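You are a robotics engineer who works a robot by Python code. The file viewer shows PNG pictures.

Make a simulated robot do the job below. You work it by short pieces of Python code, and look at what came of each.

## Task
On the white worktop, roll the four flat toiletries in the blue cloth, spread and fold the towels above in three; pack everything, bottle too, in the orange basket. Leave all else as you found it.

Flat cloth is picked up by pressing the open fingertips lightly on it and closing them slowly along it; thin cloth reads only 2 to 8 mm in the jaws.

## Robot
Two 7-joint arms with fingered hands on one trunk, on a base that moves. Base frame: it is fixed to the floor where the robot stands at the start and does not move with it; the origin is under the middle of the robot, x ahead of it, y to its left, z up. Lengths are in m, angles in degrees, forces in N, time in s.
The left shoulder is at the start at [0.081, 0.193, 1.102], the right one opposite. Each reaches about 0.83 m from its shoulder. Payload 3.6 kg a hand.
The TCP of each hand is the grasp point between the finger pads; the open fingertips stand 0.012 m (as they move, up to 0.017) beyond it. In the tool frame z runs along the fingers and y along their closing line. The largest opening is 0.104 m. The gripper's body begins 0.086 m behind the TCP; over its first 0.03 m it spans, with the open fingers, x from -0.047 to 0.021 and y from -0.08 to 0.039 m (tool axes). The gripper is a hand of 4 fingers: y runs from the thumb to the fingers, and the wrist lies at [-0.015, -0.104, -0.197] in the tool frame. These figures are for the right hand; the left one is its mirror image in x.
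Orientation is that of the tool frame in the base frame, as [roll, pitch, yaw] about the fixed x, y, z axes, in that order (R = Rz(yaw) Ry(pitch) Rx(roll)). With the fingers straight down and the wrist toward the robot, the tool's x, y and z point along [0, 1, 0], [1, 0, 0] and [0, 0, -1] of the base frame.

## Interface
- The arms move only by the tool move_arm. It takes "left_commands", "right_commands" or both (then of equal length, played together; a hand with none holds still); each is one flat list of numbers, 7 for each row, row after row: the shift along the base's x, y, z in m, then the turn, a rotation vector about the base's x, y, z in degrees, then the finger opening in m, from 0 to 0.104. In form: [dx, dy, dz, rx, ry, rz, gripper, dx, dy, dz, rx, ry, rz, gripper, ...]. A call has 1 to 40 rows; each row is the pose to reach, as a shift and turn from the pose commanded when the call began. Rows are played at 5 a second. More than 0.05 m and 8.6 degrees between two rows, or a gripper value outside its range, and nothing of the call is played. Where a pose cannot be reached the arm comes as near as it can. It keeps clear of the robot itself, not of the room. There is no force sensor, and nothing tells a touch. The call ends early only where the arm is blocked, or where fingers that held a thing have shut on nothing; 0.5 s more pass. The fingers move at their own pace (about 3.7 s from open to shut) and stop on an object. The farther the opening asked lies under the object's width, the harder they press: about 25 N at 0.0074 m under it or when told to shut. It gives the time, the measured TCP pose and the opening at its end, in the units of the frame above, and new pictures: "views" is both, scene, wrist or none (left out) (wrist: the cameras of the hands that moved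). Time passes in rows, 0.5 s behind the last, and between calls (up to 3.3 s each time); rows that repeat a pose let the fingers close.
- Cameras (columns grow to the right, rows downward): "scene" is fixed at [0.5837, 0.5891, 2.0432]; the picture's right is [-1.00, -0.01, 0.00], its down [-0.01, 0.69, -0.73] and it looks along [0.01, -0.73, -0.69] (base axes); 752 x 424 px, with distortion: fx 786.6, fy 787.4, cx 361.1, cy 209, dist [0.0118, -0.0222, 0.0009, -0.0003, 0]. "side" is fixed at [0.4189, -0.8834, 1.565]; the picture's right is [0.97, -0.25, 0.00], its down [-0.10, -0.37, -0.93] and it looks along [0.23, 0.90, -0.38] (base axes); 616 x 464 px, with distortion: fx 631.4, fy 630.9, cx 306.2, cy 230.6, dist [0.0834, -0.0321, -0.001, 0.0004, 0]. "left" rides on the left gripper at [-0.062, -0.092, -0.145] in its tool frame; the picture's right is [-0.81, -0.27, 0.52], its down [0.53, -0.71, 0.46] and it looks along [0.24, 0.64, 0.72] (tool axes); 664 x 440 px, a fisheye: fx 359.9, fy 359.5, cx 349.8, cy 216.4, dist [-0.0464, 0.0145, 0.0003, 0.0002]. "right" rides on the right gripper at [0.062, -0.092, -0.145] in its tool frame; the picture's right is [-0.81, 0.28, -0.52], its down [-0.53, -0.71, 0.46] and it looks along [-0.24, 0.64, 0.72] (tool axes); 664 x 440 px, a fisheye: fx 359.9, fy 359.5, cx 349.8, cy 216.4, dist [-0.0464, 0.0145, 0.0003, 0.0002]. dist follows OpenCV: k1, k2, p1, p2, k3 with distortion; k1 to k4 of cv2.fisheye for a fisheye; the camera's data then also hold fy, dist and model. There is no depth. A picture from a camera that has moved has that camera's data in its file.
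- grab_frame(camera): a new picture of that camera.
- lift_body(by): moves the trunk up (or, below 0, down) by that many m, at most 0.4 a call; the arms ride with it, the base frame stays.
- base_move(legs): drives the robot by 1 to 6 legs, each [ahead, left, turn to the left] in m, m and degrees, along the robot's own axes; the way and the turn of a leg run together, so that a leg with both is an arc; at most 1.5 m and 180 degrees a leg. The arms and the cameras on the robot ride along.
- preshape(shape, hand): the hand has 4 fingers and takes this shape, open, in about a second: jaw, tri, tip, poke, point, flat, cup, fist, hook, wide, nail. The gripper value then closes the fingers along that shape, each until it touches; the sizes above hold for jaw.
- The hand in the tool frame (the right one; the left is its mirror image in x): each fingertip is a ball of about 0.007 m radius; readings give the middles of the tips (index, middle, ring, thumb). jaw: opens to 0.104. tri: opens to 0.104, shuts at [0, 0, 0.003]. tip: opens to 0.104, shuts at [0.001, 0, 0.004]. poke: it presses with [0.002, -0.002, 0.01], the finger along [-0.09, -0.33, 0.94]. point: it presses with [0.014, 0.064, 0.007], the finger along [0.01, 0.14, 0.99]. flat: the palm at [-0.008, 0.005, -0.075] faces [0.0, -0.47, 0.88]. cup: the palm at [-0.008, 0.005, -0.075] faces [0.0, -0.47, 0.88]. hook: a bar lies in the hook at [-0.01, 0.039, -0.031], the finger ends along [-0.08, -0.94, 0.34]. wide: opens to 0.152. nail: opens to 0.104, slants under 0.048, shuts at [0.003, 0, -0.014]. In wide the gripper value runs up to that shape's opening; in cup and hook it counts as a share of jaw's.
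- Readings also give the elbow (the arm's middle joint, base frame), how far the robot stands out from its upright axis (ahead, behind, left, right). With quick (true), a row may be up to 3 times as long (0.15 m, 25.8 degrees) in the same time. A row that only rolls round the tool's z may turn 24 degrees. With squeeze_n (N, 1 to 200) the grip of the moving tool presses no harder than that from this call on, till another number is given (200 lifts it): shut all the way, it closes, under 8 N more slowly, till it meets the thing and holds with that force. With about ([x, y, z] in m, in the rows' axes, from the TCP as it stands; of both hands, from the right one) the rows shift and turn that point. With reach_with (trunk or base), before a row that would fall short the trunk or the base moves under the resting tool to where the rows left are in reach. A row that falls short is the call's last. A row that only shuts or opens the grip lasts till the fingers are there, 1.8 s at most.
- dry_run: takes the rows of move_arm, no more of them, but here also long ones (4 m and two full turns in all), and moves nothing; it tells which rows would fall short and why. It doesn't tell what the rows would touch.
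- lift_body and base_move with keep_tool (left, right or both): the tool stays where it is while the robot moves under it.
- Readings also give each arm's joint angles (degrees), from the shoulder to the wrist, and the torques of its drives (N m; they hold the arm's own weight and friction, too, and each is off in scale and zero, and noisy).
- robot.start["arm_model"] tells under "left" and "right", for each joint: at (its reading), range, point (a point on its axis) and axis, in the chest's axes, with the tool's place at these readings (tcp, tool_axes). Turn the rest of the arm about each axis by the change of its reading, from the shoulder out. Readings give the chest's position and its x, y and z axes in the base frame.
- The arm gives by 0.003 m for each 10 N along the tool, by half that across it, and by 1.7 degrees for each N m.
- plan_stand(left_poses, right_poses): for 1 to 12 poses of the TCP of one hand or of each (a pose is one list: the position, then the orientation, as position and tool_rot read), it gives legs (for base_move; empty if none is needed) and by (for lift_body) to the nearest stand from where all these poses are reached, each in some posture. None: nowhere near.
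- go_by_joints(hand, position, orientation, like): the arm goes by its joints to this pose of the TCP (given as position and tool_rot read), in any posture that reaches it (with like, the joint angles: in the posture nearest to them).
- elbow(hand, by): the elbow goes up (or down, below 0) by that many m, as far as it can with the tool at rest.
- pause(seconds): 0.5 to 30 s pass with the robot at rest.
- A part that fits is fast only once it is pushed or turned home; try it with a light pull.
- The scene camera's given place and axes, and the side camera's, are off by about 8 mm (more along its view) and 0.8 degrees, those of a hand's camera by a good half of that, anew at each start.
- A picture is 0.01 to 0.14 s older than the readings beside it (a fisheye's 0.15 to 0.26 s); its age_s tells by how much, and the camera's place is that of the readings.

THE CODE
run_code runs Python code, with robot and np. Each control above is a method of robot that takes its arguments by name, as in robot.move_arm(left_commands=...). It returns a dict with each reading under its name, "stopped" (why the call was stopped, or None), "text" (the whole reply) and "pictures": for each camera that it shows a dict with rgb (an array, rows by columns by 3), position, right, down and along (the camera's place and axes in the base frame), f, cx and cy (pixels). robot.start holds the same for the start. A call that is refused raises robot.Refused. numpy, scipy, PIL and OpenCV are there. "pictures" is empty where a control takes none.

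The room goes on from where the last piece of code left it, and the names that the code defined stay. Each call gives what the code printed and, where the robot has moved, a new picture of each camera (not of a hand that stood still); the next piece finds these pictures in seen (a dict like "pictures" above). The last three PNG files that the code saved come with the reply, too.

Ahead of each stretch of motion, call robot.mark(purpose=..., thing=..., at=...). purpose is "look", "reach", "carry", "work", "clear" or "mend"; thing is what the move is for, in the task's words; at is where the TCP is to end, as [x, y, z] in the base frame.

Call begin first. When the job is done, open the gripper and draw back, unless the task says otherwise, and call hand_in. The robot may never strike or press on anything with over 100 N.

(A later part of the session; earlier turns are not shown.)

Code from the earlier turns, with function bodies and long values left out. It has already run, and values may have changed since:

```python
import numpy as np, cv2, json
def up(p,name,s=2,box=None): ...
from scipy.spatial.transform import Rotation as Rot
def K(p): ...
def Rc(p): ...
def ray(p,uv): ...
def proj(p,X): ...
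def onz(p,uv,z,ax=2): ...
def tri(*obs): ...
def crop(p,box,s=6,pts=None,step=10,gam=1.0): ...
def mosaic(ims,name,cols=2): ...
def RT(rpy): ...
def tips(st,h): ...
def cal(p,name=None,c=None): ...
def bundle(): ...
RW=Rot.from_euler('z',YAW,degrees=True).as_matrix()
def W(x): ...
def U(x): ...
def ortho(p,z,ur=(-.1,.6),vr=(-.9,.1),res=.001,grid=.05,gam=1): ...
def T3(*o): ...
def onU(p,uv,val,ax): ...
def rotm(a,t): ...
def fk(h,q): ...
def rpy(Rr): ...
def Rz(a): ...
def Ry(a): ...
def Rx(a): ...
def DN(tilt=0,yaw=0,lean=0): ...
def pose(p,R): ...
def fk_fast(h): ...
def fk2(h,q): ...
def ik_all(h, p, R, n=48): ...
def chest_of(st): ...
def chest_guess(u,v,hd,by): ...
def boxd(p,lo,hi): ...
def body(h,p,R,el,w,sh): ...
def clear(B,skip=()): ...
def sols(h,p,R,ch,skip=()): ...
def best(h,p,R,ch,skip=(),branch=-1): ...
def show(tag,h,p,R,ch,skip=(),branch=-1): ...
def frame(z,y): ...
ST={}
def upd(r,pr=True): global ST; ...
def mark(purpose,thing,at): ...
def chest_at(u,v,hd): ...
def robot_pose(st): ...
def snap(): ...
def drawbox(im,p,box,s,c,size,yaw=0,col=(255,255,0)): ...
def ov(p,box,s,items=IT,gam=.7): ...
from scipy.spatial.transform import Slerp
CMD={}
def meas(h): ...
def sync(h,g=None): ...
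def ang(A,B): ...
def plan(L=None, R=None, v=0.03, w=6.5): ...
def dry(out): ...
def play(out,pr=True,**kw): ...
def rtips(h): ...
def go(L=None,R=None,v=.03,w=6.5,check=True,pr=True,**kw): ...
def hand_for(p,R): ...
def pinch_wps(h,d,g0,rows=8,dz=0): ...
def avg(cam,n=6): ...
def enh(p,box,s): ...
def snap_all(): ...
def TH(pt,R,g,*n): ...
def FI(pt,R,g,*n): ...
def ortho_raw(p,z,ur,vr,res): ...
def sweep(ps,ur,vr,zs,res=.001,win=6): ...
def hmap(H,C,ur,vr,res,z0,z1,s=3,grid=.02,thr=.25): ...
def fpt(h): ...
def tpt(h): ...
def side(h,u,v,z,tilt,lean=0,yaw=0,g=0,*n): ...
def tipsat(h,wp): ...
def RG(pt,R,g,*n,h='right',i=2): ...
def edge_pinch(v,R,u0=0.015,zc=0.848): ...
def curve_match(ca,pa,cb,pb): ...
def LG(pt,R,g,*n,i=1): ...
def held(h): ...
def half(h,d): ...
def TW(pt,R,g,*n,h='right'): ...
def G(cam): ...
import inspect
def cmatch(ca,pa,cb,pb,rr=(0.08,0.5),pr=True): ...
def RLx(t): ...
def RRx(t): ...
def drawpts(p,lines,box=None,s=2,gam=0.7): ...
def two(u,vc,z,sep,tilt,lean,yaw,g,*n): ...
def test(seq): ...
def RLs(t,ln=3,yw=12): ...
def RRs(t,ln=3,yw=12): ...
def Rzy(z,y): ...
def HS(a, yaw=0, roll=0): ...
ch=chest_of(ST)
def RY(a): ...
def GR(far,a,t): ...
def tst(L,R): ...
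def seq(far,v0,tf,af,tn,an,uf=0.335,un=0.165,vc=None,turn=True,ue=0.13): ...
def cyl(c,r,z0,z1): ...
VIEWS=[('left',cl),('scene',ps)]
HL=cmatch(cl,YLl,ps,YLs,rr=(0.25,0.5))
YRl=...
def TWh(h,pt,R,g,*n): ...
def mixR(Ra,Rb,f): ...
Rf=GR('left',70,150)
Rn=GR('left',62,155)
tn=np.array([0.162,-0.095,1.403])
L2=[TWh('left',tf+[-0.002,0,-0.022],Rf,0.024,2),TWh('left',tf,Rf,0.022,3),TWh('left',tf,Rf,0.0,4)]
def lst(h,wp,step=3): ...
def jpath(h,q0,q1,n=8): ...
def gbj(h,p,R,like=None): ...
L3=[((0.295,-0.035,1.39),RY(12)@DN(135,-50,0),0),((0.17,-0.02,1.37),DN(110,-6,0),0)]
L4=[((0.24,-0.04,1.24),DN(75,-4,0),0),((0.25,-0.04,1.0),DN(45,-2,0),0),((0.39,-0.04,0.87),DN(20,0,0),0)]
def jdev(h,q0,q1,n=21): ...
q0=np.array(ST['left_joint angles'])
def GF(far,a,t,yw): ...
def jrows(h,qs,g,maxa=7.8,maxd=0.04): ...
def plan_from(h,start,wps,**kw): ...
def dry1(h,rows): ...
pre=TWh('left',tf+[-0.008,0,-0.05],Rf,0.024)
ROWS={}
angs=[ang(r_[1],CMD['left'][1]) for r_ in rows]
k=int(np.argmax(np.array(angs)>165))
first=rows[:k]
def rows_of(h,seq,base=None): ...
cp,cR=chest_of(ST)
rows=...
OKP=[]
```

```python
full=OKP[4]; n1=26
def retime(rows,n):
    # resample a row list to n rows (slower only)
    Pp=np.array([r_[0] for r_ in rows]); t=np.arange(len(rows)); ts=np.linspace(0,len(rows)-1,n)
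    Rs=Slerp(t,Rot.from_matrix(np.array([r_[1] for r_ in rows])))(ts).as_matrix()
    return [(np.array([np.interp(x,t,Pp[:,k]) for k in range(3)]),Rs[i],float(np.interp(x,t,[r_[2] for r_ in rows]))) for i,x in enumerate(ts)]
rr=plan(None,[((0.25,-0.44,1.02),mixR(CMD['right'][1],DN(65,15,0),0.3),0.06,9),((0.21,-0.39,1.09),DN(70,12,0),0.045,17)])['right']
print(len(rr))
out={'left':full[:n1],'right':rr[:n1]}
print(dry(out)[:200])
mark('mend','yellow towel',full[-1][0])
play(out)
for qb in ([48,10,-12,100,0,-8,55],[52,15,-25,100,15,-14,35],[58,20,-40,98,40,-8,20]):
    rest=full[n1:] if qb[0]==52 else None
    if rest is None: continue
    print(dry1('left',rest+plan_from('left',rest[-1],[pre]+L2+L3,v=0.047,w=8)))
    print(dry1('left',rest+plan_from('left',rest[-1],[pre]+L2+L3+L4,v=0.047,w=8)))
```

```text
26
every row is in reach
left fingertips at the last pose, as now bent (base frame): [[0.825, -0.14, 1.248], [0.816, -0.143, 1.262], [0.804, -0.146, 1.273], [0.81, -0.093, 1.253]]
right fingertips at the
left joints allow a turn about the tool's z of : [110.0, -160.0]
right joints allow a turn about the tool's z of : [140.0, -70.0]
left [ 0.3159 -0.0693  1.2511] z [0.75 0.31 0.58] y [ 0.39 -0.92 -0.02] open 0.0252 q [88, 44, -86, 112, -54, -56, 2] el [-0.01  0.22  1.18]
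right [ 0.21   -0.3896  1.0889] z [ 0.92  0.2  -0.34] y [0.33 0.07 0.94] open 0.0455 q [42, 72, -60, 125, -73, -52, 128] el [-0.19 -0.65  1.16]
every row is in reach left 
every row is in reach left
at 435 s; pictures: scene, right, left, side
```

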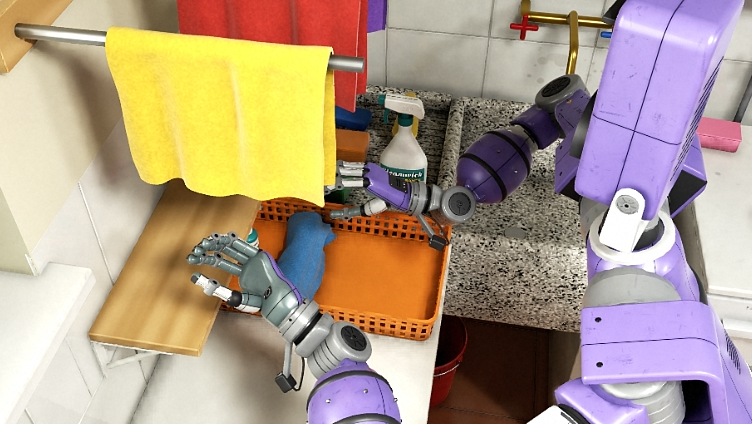

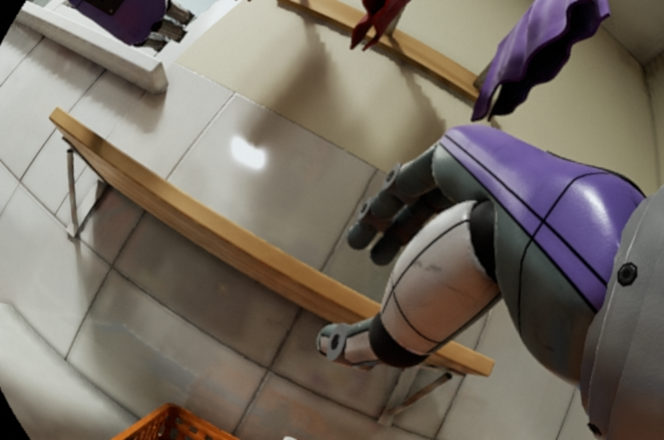

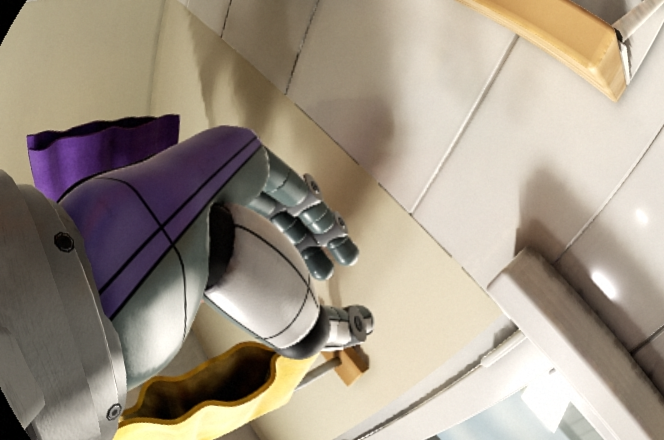

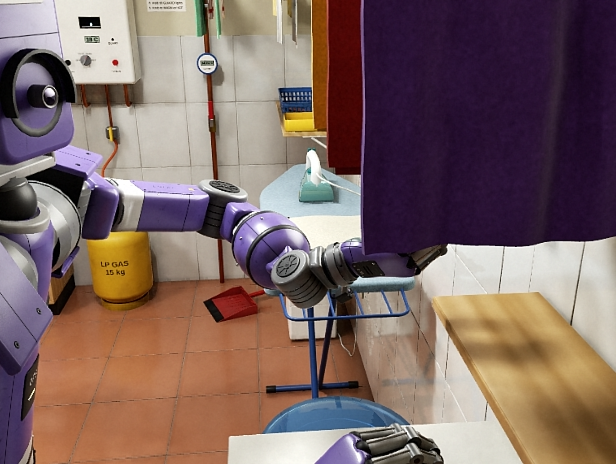

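```python
VIEWS.append(('right',G('right')))
rest=full[n1:]; rest=rest+plan_from('left',rest[-1],[pre+(3,)])
n=len(rest)
rr=plan(None,[((0.185,-0.33,1.17),DN(92,0,0),0.035,n//3),((0.16,-0.22,1.28),mixR(DN(92,0,0),Rn,0.55),0.028,n//3),TWh('right',tn+[-0.03,0.002,-0.05],Rn,0.024,n-2*(n//3))])['right']
print(n,len(rr))
out={'left':rest,'right':rr}
t=dry(out); print(t[:200])
if 'every row' in t:
    mark('reach','yellow towel',L2[-1][0])
    play(out)
    cl=G('left'); cr=G('right'); print(rtips('left'),rtips('right'))
    HRy=np.array([onU(VIEWS[0][1],q,1.39,2) for q in YRl])
    mosaic([drawpts(cl,[HL,HRy],(200,0,664,440),1.7,0.7),drawpts(cr,[HL,HRy],(0,0,464,440),1.7,0.7)],'d37_a.png',2)
```

```text
30 30
every row is in reach
left fingertips at the last pose, as now bent (base frame): [[0.847, -0.114, 1.376], [0.862, -0.116, 1.37], [0.877, -0.116, 1.363], [0.84, -0.146, 1.355]]
right fingertips at the
left joints allow a turn about the tool's z of : [20.0, -210.0]
right joints allow a turn about the tool's z of : [20.0, -100.0]
left [ 0.3485 -0.0736  1.3622] z [ 0.3  -0.5   0.81] y [0.17 0.87 0.47] open 0.0252 q [76, 11, -45, 60, 61, 66, 52] el [0.03 0.07 1.11]
right [ 0.1354 -0.0734  1.3578] z [ 0.43 -0.42  0.8 ] y [0.2  0.91 0.37] open 0.0241 q [68, 4, -71, 110, -92, -57, -14] el [-0.   -0.36  1.06]
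[[ 0.347  -0.0585  1.3762]
 [ 0.3635 -0.0591  1.3708]
 [ 0.3772 -0.0564  1.3629]
 [ 0.3461 -0.0924  1.3544]] [[ 0.1467 -0.0581  1.3648]
 [ 0.1319 -0.0573  1.3733]
 [ 0.1147 -0.0555  1.3784]
 [ 0.1323 -0.0934  1.3526]]
at 443 s; pictures: scene, right, left, side, d37_a.png
```

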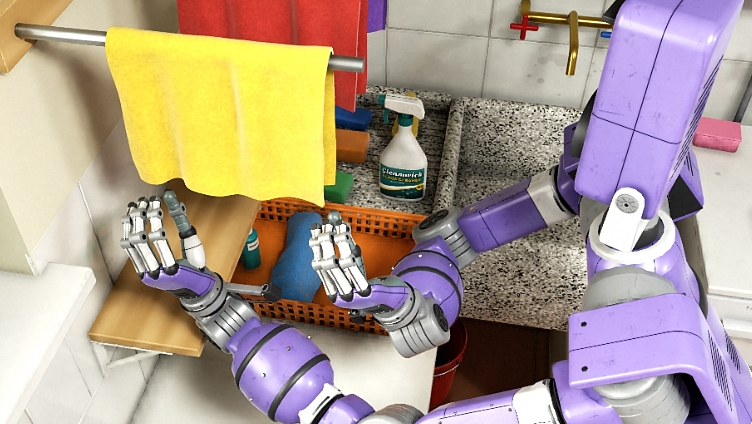

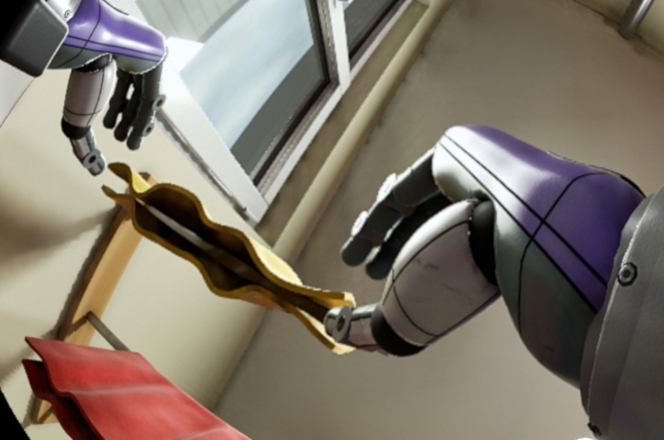

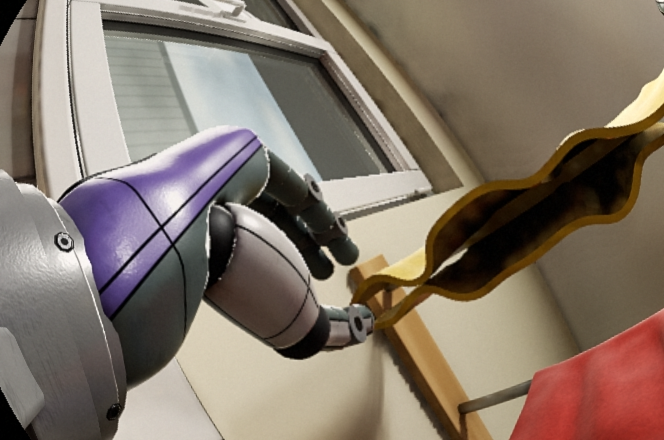

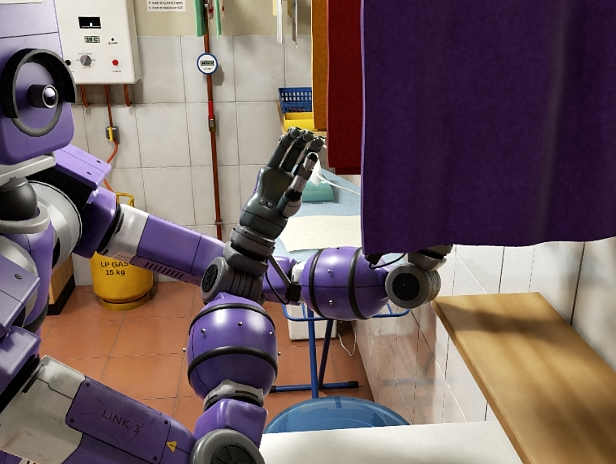

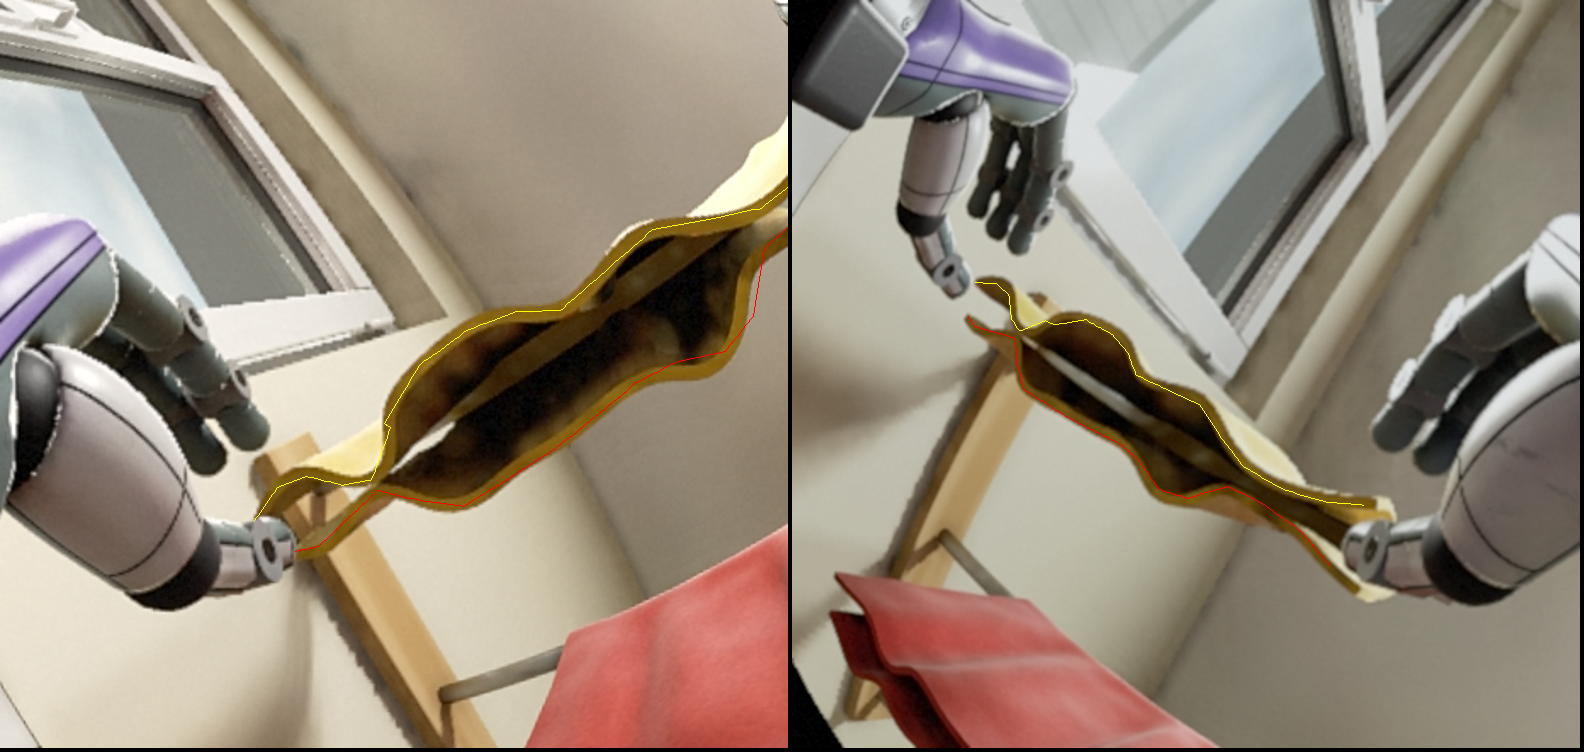

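```python
tf=np.array([0.354,-0.0915,1.406]); tn=np.array([0.160,-0.094,1.403])
go([TWh('left',tf+[-0.001,0,-0.026],Rf,0.024,2),TWh('left',tf,Rf,0.024,4)],[TWh('right',tn+[-0.014,0.001,-0.024],Rn,0.024,2),TWh('right',tn,Rn,0.024,4)])
cl=G('left'); cr=G('right'); print(rtips('left'),rtips('right'))
mosaic([crop(cl,(270,170,470,370),3.7,gam=.6),crop(cr,(240,180,440,380),3.7,gam=.6),crop(cr,(30,70,200,230),4.3,gam=.6)],'d38_a.png',2)
```

```text
left joints allow a turn about the tool's z of : [30.0, -210.0]
right joints allow a turn about the tool's z of : [20.0, -100.0]
left [ 0.3565 -0.0727  1.4133] z [ 0.3  -0.5   0.81] y [0.17 0.87 0.47] open 0.0252 q [81, 11, -45, 60, 65, 62, 50] el [0.04 0.07 1.14]
right [ 0.1628 -0.0748  1.4083] z [ 0.43 -0.42  0.8 ] y [0.2  0.91 0.37] open 0.0241 q [73, 2, -65, 108, -85, -52, -16] el [ 0.02 -0.34  1.09]
[[ 0.355  -0.0576  1.4273]
 [ 0.3715 -0.0583  1.4219]
 [ 0.3852 -0.0556  1.4139]
 [ 0.354  -0.0916  1.4055]] [[ 0.1741 -0.0595  1.4153]
 [ 0.1593 -0.0587  1.4239]
 [ 0.1421 -0.0569  1.4289]
 [ 0.1597 -0.0948  1.4031]]
at 445 s; pictures: scene, right, left, side, d38_a.png
```

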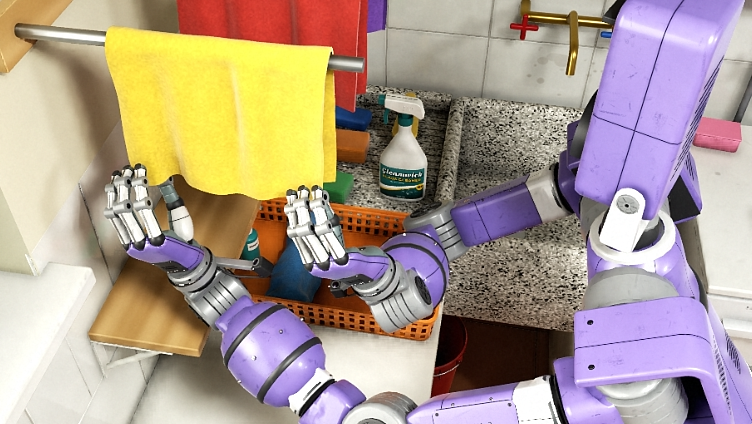

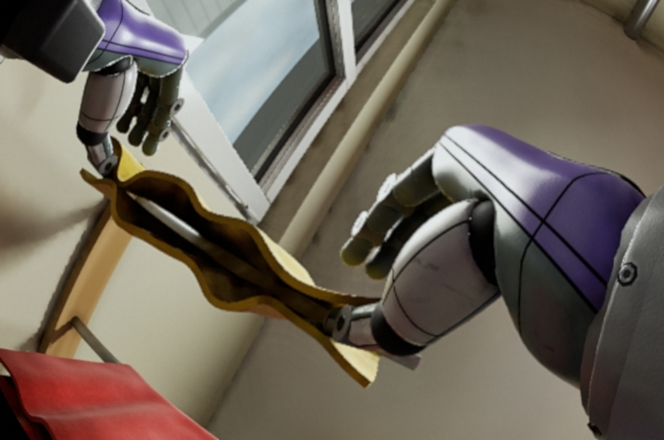

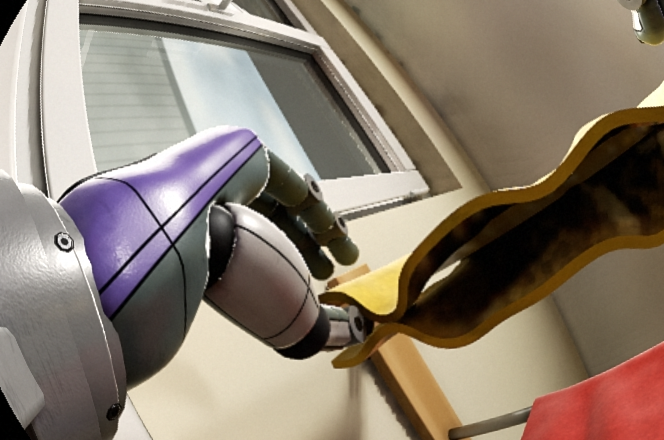

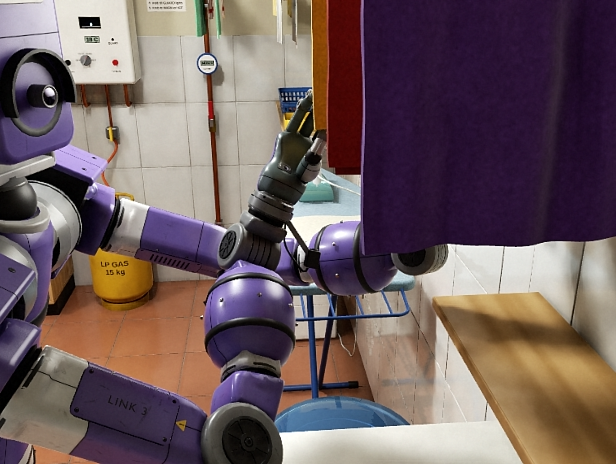

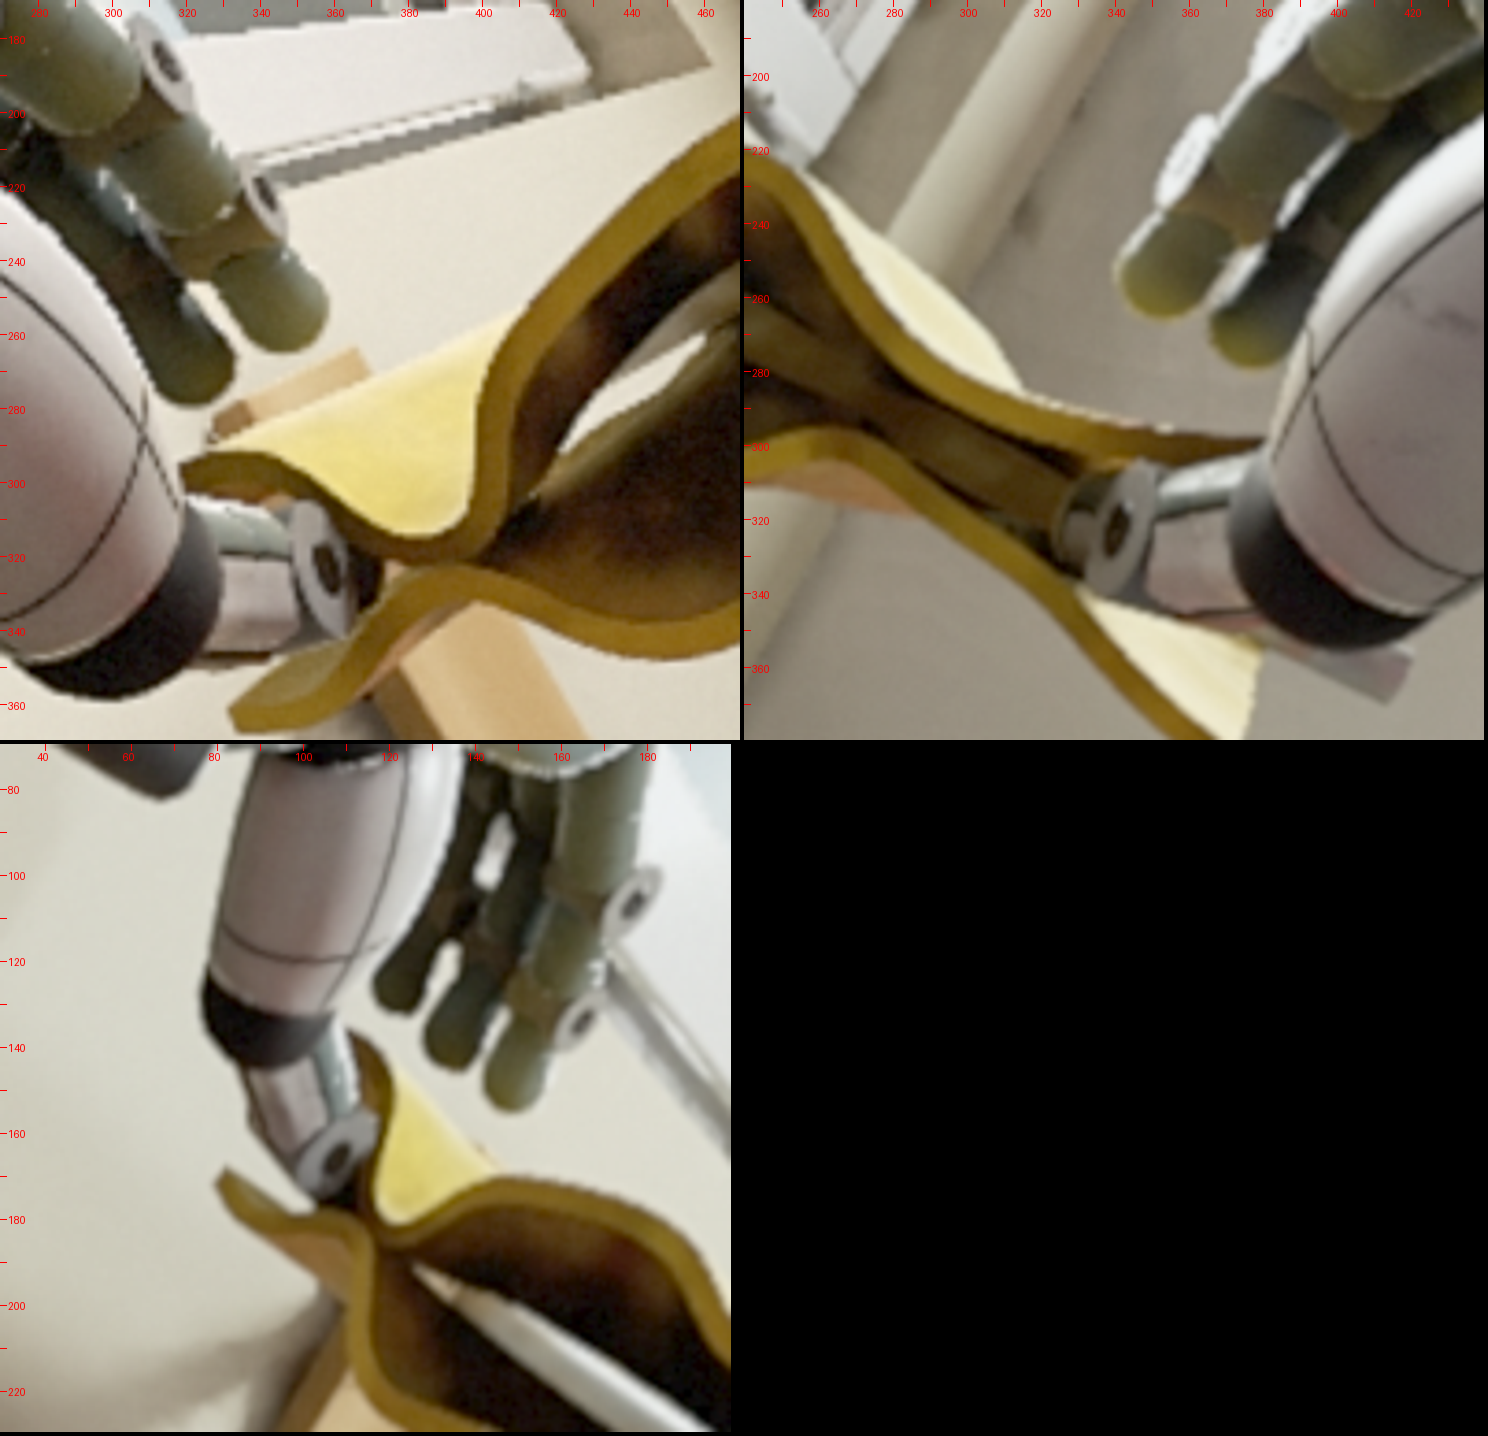

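```python
mark('work','yellow towel',TWh('left',tf,Rf,0.0)[0])
go([TWh('left',tf+[0,0.004,0],Rf,0.0,5),(None,None,0,2)],[TWh('right',tn+[0,0.004,0],Rn,0.0,5),(None,None,0,2)],squeeze_n=18)
print(held('left'),held('right'))
L3=[((0.335,-0.045,1.402),RY(17)@DN(143,-72,0),0),((0.285,-0.012,1.39),RY(12)@DN(134,-48,0),0),((0.225,0.003,1.38),RY(5)@DN(121,-24,0),0),((0.17,0.005,1.37),DN(110,-6,0),0)]
R3_=[((0.152,-0.12,1.398),RY(22)@DN(147,-66,0),0),((0.146,-0.156,1.39),RY(15)@DN(138,-42,0),0),((0.155,-0.186,1.38),RY(7)@DN(123,-16,0),0),((0.17,-0.197,1.37),DN(110,6,0),0)]
print([round(np.linalg.norm(np.array(a[0])-b[0]),3) for a,b in zip(L3,R3_)])
if min(held('left'),held('right'))>0.0125:
    mark('carry','yellow towel',(0.39,-0.245,0.87))
    go(L3,R3_,squeeze_n=18); print(held('left'),held('right'))
```

```text
left joints allow a turn about the tool's z of : [30.0, -210.0]
right joints allow a turn about the tool's z of : [20.0, -110.0]
left [ 0.3544 -0.0787  1.4077] z [ 0.3  -0.5   0.81] y [0.17 0.87 0.47] open 0.0026 q [81, 11, -45, 60, 64, 62, 50] el [0.04 0.06 1.13]
right [ 0.1602 -0.0816  1.4038] z [ 0.43 -0.42  0.8 ] y [0.2  0.91 0.37] open 0.0067 q [72, 3, -65, 109, -86, -52, -16] el [ 0.01 -0.35  1.09]
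0.0134 0.0165
[np.float64(0.198), np.float64(0.2), np.float64(0.202), np.float64(0.202)]
left joints allow a turn about the tool's z of : [80.0, -90.0]
right joints allow a turn about the tool's z of : [100.0, -280.0]
left [0.1701 0.0044 1.3699] z [ 0.94 -0.1   0.34] y [-0.33  0.03  0.94] open 0.0 q [37, 35, -16, 138, 104, 32, -85] el [-0.13  0.2   1.02]
right [ 0.1702 -0.197   1.3701] z [0.94 0.1  0.34] y [-0.34 -0.03  0.94] open 0.0052 q [66, 27, -58, 130, -77, -60, 82] el [-0.03 -0.48  1.08]
0.0121 0.0157
at 451 s; pictures: scene, right, left, side
```

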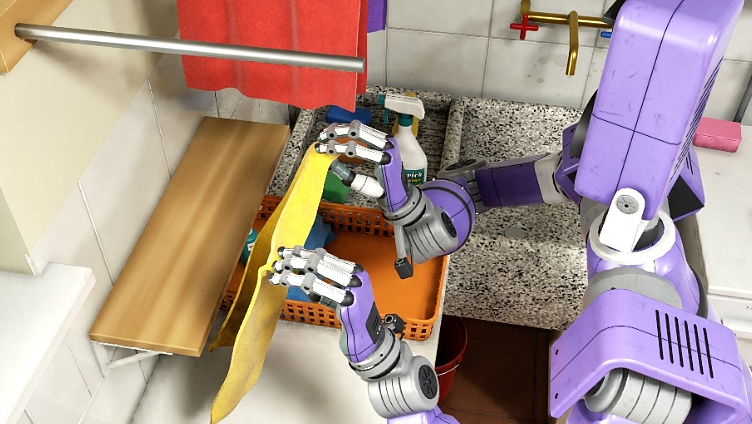

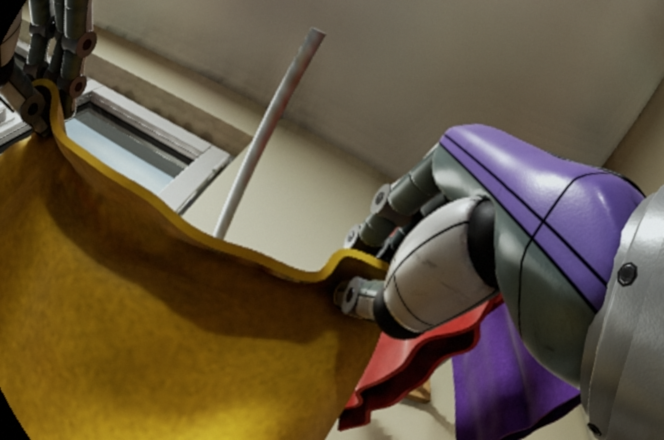

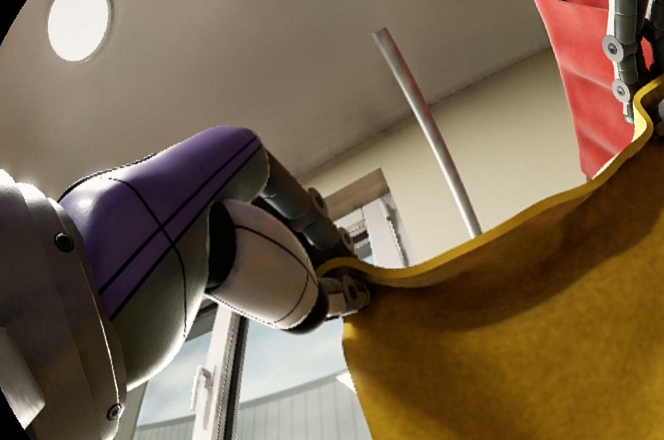

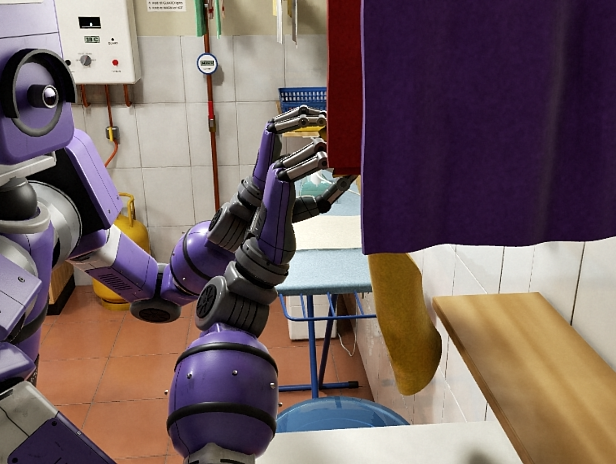

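```python
cl=G('left'); cr=G('right'); ps=G('scene'); pd=G('side')
print(rtips('left'),rtips('right'),held('left'),held('right'))
mosaic([crop(cl,(280,200,440,350),4.5,gam=.6),crop(cr,(0,40,160,190),4.5,gam=.6),crop(ps,(190,120,400,424),2.3,gam=1),crop(pd,(300,200,480,440),2.9,gam=.7)],'d39_a.png',2)
```

```text
[[ 0.1709 -0.0016  1.3788]
 [ 0.1715  0.0162  1.3741]
 [ 0.1729  0.031   1.3711]
 [ 0.1748  0.0016  1.3651]] [[ 0.1692 -0.1898  1.3784]
 [ 0.1718 -0.2083  1.3816]
 [ 0.1723 -0.2248  1.3752]
 [ 0.1733 -0.1956  1.3645]] 0.0121 0.0157
at 457 s; pictures: d39_a.png
```

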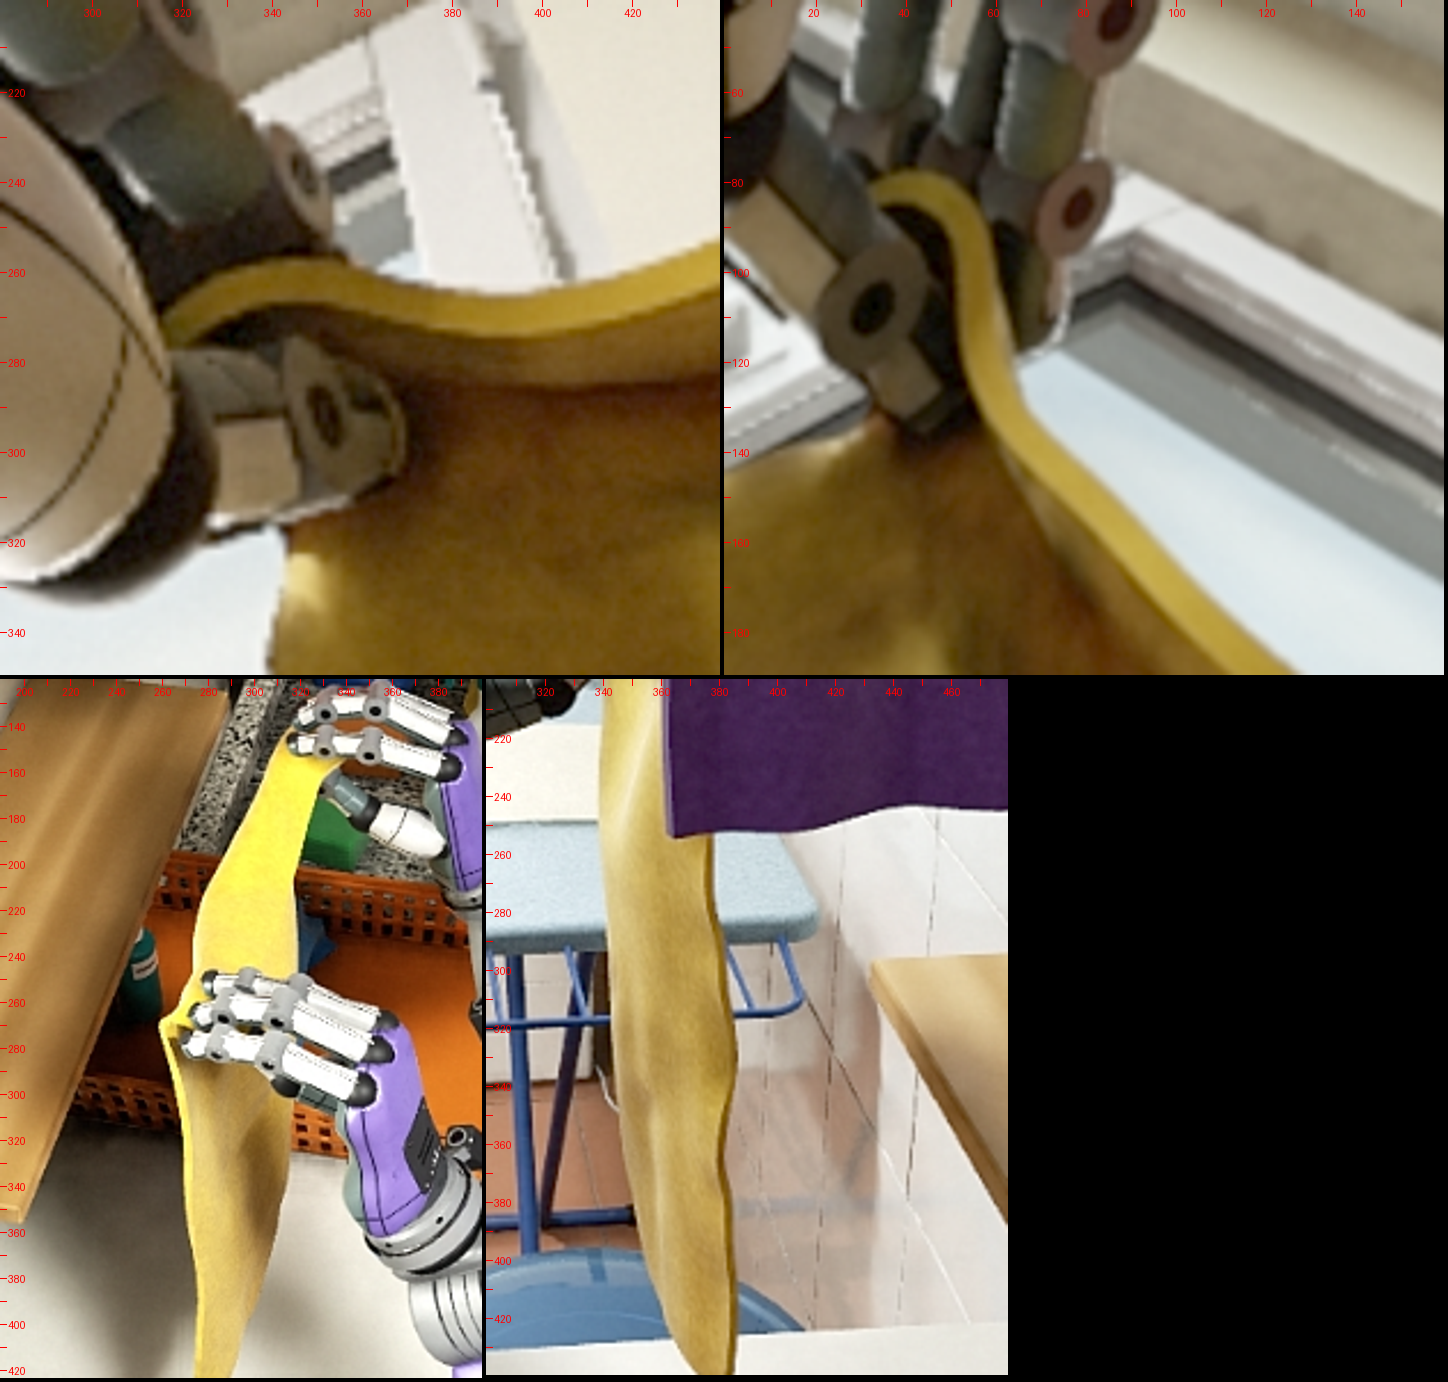

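```python
def bmove(ahead,left=0,turn=0,**kw):
    r=robot.base_move(legs=[[float(ahead),float(left),float(turn)]],**kw); upd(r)
    for h in ('left','right'): sync(h,CMD[h][2])
    x,y,hd=r['robot x, y, heading']; print('base',np.round(U(np.array([x,y,0]))[:2],4),hd)
    return r
bmove(-0.23)
ch=chest_of(ST)
```

```text
left [-0.0632  0.0064  1.3697] z [ 0.94 -0.1   0.34] y [-0.34  0.03  0.94] open 0.0 q [37, 35, -16, 138, 104, 32, -84] el [-0.37  0.2   1.02]
right [-0.0636 -0.1948  1.3696] z [0.94 0.1  0.34] y [-0.34 -0.03  0.94] open 0.0052 q [66, 27, -58, 130, -77, -60, 81] el [-0.26 -0.48  1.08]
base [-0.5221 -0.1635] -9.9
at 461 s; pictures: scene, right, left, side
```

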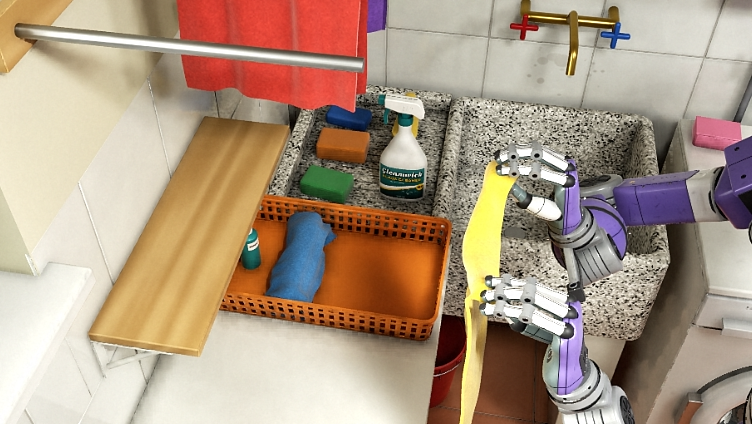

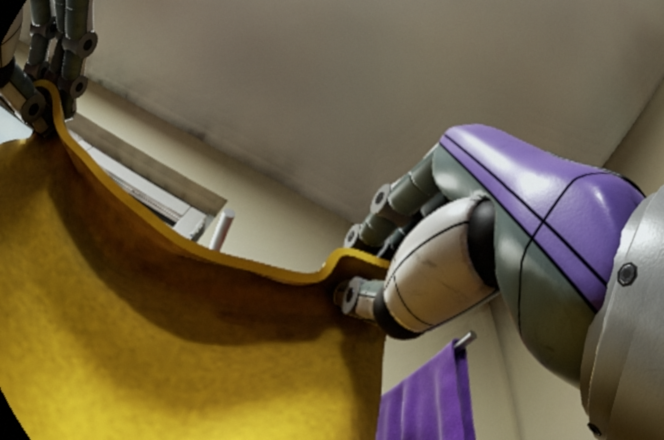

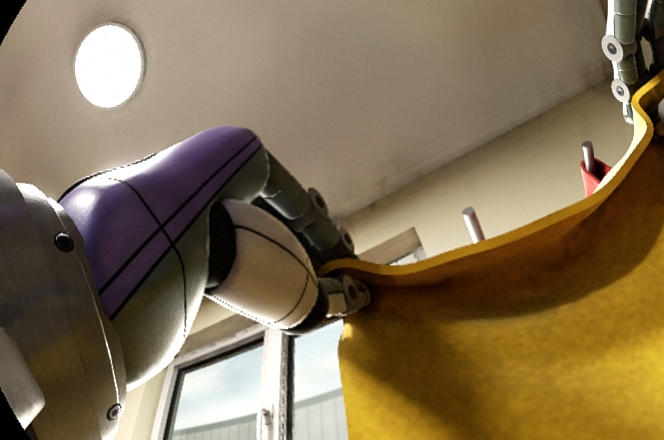

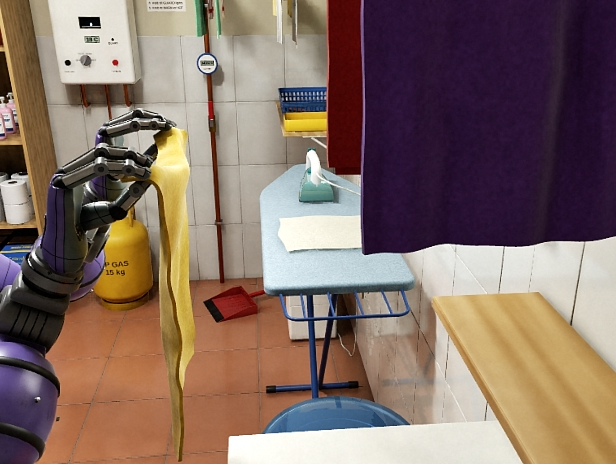

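```python
DU=-0.2335
def pair(u,z,t,vl=-0.033,vr=-0.243,ln=0,yw=3,g=0,*n,du=0.0):
    return side('left',u+du,vl,z,t,ln,yw,g,*n), side('right',u+du,vr,z,t,ln,yw,g,*n)
def unz(seq): return [s_[0] for s_ in seq],[s_[1] for s_ in seq]
desc=[pair(0.175,1.25,100,-0.015,-0.222,0,5,du=DU),pair(0.18,1.10,82,-0.033,-0.243,0,4,du=DU)]
lay=[pair(0.27,0.98,48,du=DU),pair(0.385,0.86,10,du=DU)]
f1=[pair(0.36,0.93,25,du=DU),pair(0.26,0.975,40,du=DU),pair(0.16,0.93,48,du=DU),pair(0.13,0.87,50,du=DU)]
f2=[pair(-0.015,0.86,50,-0.045,-0.23,0,10,du=DU),pair(0.05,0.95,45,yw=8,du=DU),pair(0.2,0.95,10,du=DU),pair(0.25,0.88,-20,du=DU)]
for nm,sq in (('desc',desc),('lay',desc+lay),('f1',desc+lay+f1),('f2',desc+lay+f1+f2)): print(nm,tst(*unz(sq)))
```

```text
desc every row is in reach 
lay left hand would fall short: row 15, 16, 17, 18 (row 15: joint 5 at its end (1 is at the shoulder); short by 0.007 m and 1.0 degrees; another posture of the arm reaches the last pose; with reach_with the robot looks for a place from which the rows are in reach) 
f1 left hand would fall short: row 15, 16, 17, 18, 19, 20, 21, 22 (row 15: joint 5 at its end (1 is at the shoulder); short by 0.007 m and 1.0 degrees; another posture of the arm reaches the last pose; with reach_with the robot looks for a place from which the rows are in reach) 
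f2 left hand would fall short: row 13, 14, 15, 16, 17, 18, 19, 35, 36, 37, 38, 39, 40 (row 13: joint 5 at its end (1 is at the shoulder); short by 0.007 m and 1.0 degrees; another posture of the arm reaches the last pose; with reach_with the robot looks for a place from which the rows are in reach)
at 466 s; pictures: scene, side
```

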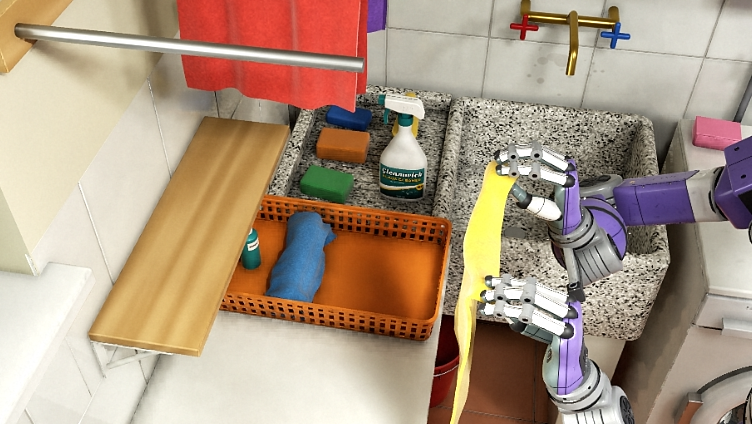

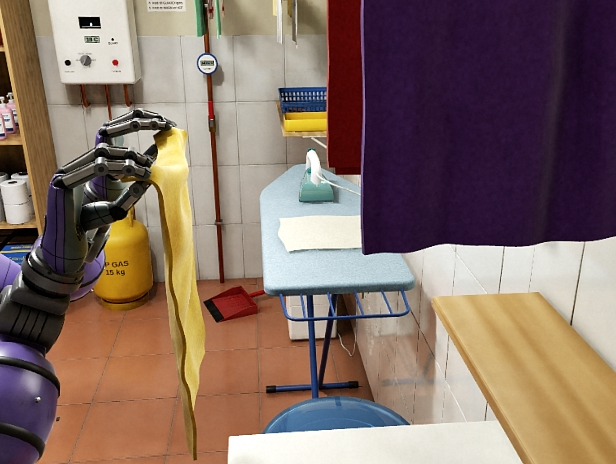

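```python
def chainL(d_):
    Lw=d_+unz(lay+f1+f2)[0]
    return dry1('left',plan(Lw,None,v=0.047,w=8)['left'])[:150]
for y1,y2,t1,t2 in [(-15,-15,100,82),(-25,-20,105,85),(-30,-25,112,90),(-35,-25,118,85),(-25,-25,100,75),(-35,-35,105,80)]:
    d_=[((0.18+DU,-0.012,1.27),DN(t1,y1,0),0),((0.185+DU,-0.033,1.10),DN(t2,y2,0),0)]
    print(y1,y2,t1,t2,chainL(d_))
```

```text
-15 -15 100 82 left hand would fall short: row 13, 14, 15, 16, 17, 18, 19, 35, 36, 37, 38, 39, 40 (row 13: joint 5 at its end (1 is at the shoulder); short by 0.049 
-25 -20 105 85 left hand would fall short: row 13, 14, 15, 16, 17, 18, 19, 35, 36, 37, 38, 39, 40 (row 13: joint 5 at its end (1 is at the shoulder); short by 0.049 
-30 -25 112 90 left hand would fall short: row 13, 14, 15, 16, 17, 18, 19, 35, 36, 37, 38, 39, 40 (row 13: joint 5 at its end (1 is at the shoulder); short by 0.007 
-35 -25 118 85 left hand would fall short: row 14, 15, 16, 17, 18, 19, 20, 35, 36, 37, 38, 39, 40 (row 14: joint 5 at its end (1 is at the shoulder); short by 0.006 
-25 -25 100 75 left hand would fall short: row 13, 14, 15, 16, 17, 18, 19, 35, 36, 37, 38, 39, 40 (row 13: joint 5 at its end (1 is at the shoulder); short by 0.049 
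-35 -35 105 80 left hand would fall short: row 14, 15, 16, 17, 18, 19, 20, 35, 36, 37, 38, 39, 40 (row 14: joint 5 at its end (1 is at the shoulder); short by 0.003
at 466 s; pictures: scene, side
```

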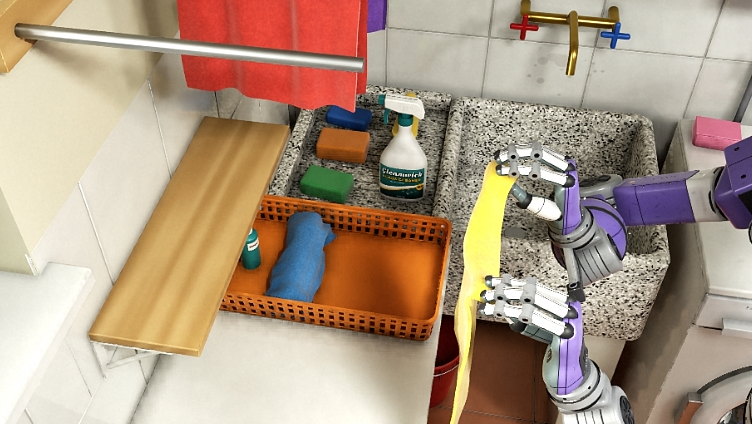

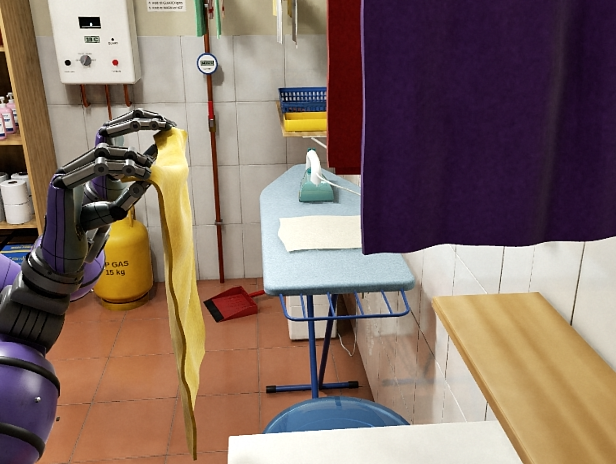

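```python
cp,cR=chest_of(ST); qn=np.array(ST['left_joint angles']); p,R,pts,ax=fk2('left',qn)
print('forearm axis',np.round(cR@ax[4],2),'j7 axis',np.round(cR@ax[6],2),'in tool',np.round(R.T@ax[6],3))
good=[]
for t1,y1 in [(120,-45),(130,-55),(120,-60),(135,-40),(110,-50)]:
    for t2,y2 in [(85,-45),(75,-30),(90,-55)]:
        d_=[((0.19+DU,-0.012,1.29),DN(t1,y1,0),0),((0.19+DU,-0.033,1.12),DN(t2,y2,0),0)]
        r_=chainL(d_); print(t1,y1,t2,y2,r_[:90])
```

```text
forearm axis [-0.45  0.58 -0.68] j7 axis [-0.55  0.06 -0.84] in tool [-0.    -0.602 -0.799]
120 -45 85 -45 left hand would fall short: row 15, 16, 17, 18, 19, 20, 21, 35, 36, 37, 38, 39, 40 (row 15
120 -45 75 -30 left hand would fall short: row 16, 17, 18, 19, 20, 21, 35, 36, 37, 38, 39, 40 (row 16: jo
120 -45 90 -55 left hand would fall short: row 17, 18, 19, 20, 21, 22, 36, 37, 38, 39, 40 (row 17: joint 
130 -55 85 -45 left hand would fall short: row 17, 18, 19, 20, 21, 22, 36, 37, 38, 39, 40 (row 17: joint 
130 -55 75 -30 left hand would fall short: row 18, 19, 20, 21, 22, 36, 37, 38, 39, 40 (row 18: joint 5 at
130 -55 90 -55 left hand would fall short: row 18, 19, 20, 21, 22, 36, 37, 38, 39, 40 (row 18: joint 5 at
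120 -60 85 -45 left hand would fall short: row 16, 17, 18, 19, 20, 21, 22, 36, 37, 38, 39, 40 (row 16: jo
120 -60 75 -30 left hand would fall short: row 17, 18, 19, 20, 21, 22, 36, 37, 38, 39, 40 (row 17: joint 
120 -60 90 -55 left hand would fall short: row 18, 19, 20, 21, 22, 36, 37, 38, 39, 40 (row 18: joint 5 at
135 -40 85 -45 left hand would fall short: row 17, 18, 19, 20, 21, 22, 36, 37, 38, 39, 40 (row 17: joint 
135 -40 75 -30 left hand would fall short: row 17, 18, 19, 20, 21, 22, 36, 37, 38, 39, 40 (row 17: joint 
135 -40 90 -55 left hand would fall short: row 18, 19, 20, 21, 22, 36, 37, 38, 39, 40 (row 18: joint 5 at
110 -50 85 -45 left hand would fall short: row 16, 17, 18, 19, 20, 21, 35, 36, 37, 38, 39, 40 (row 16: jo
110 -50 75 -30 left hand would fall short: row 15, 16, 17, 18, 19, 20, 21, 35, 36, 37, 38, 39, 40 (row 15
110 -50 90 -55 left hand would fall short: row 18, 19, 20, 21, 22, 36, 37, 38, 39, 40 (row 18: joint 5 at
at 466 s; pictures: scene, side
```

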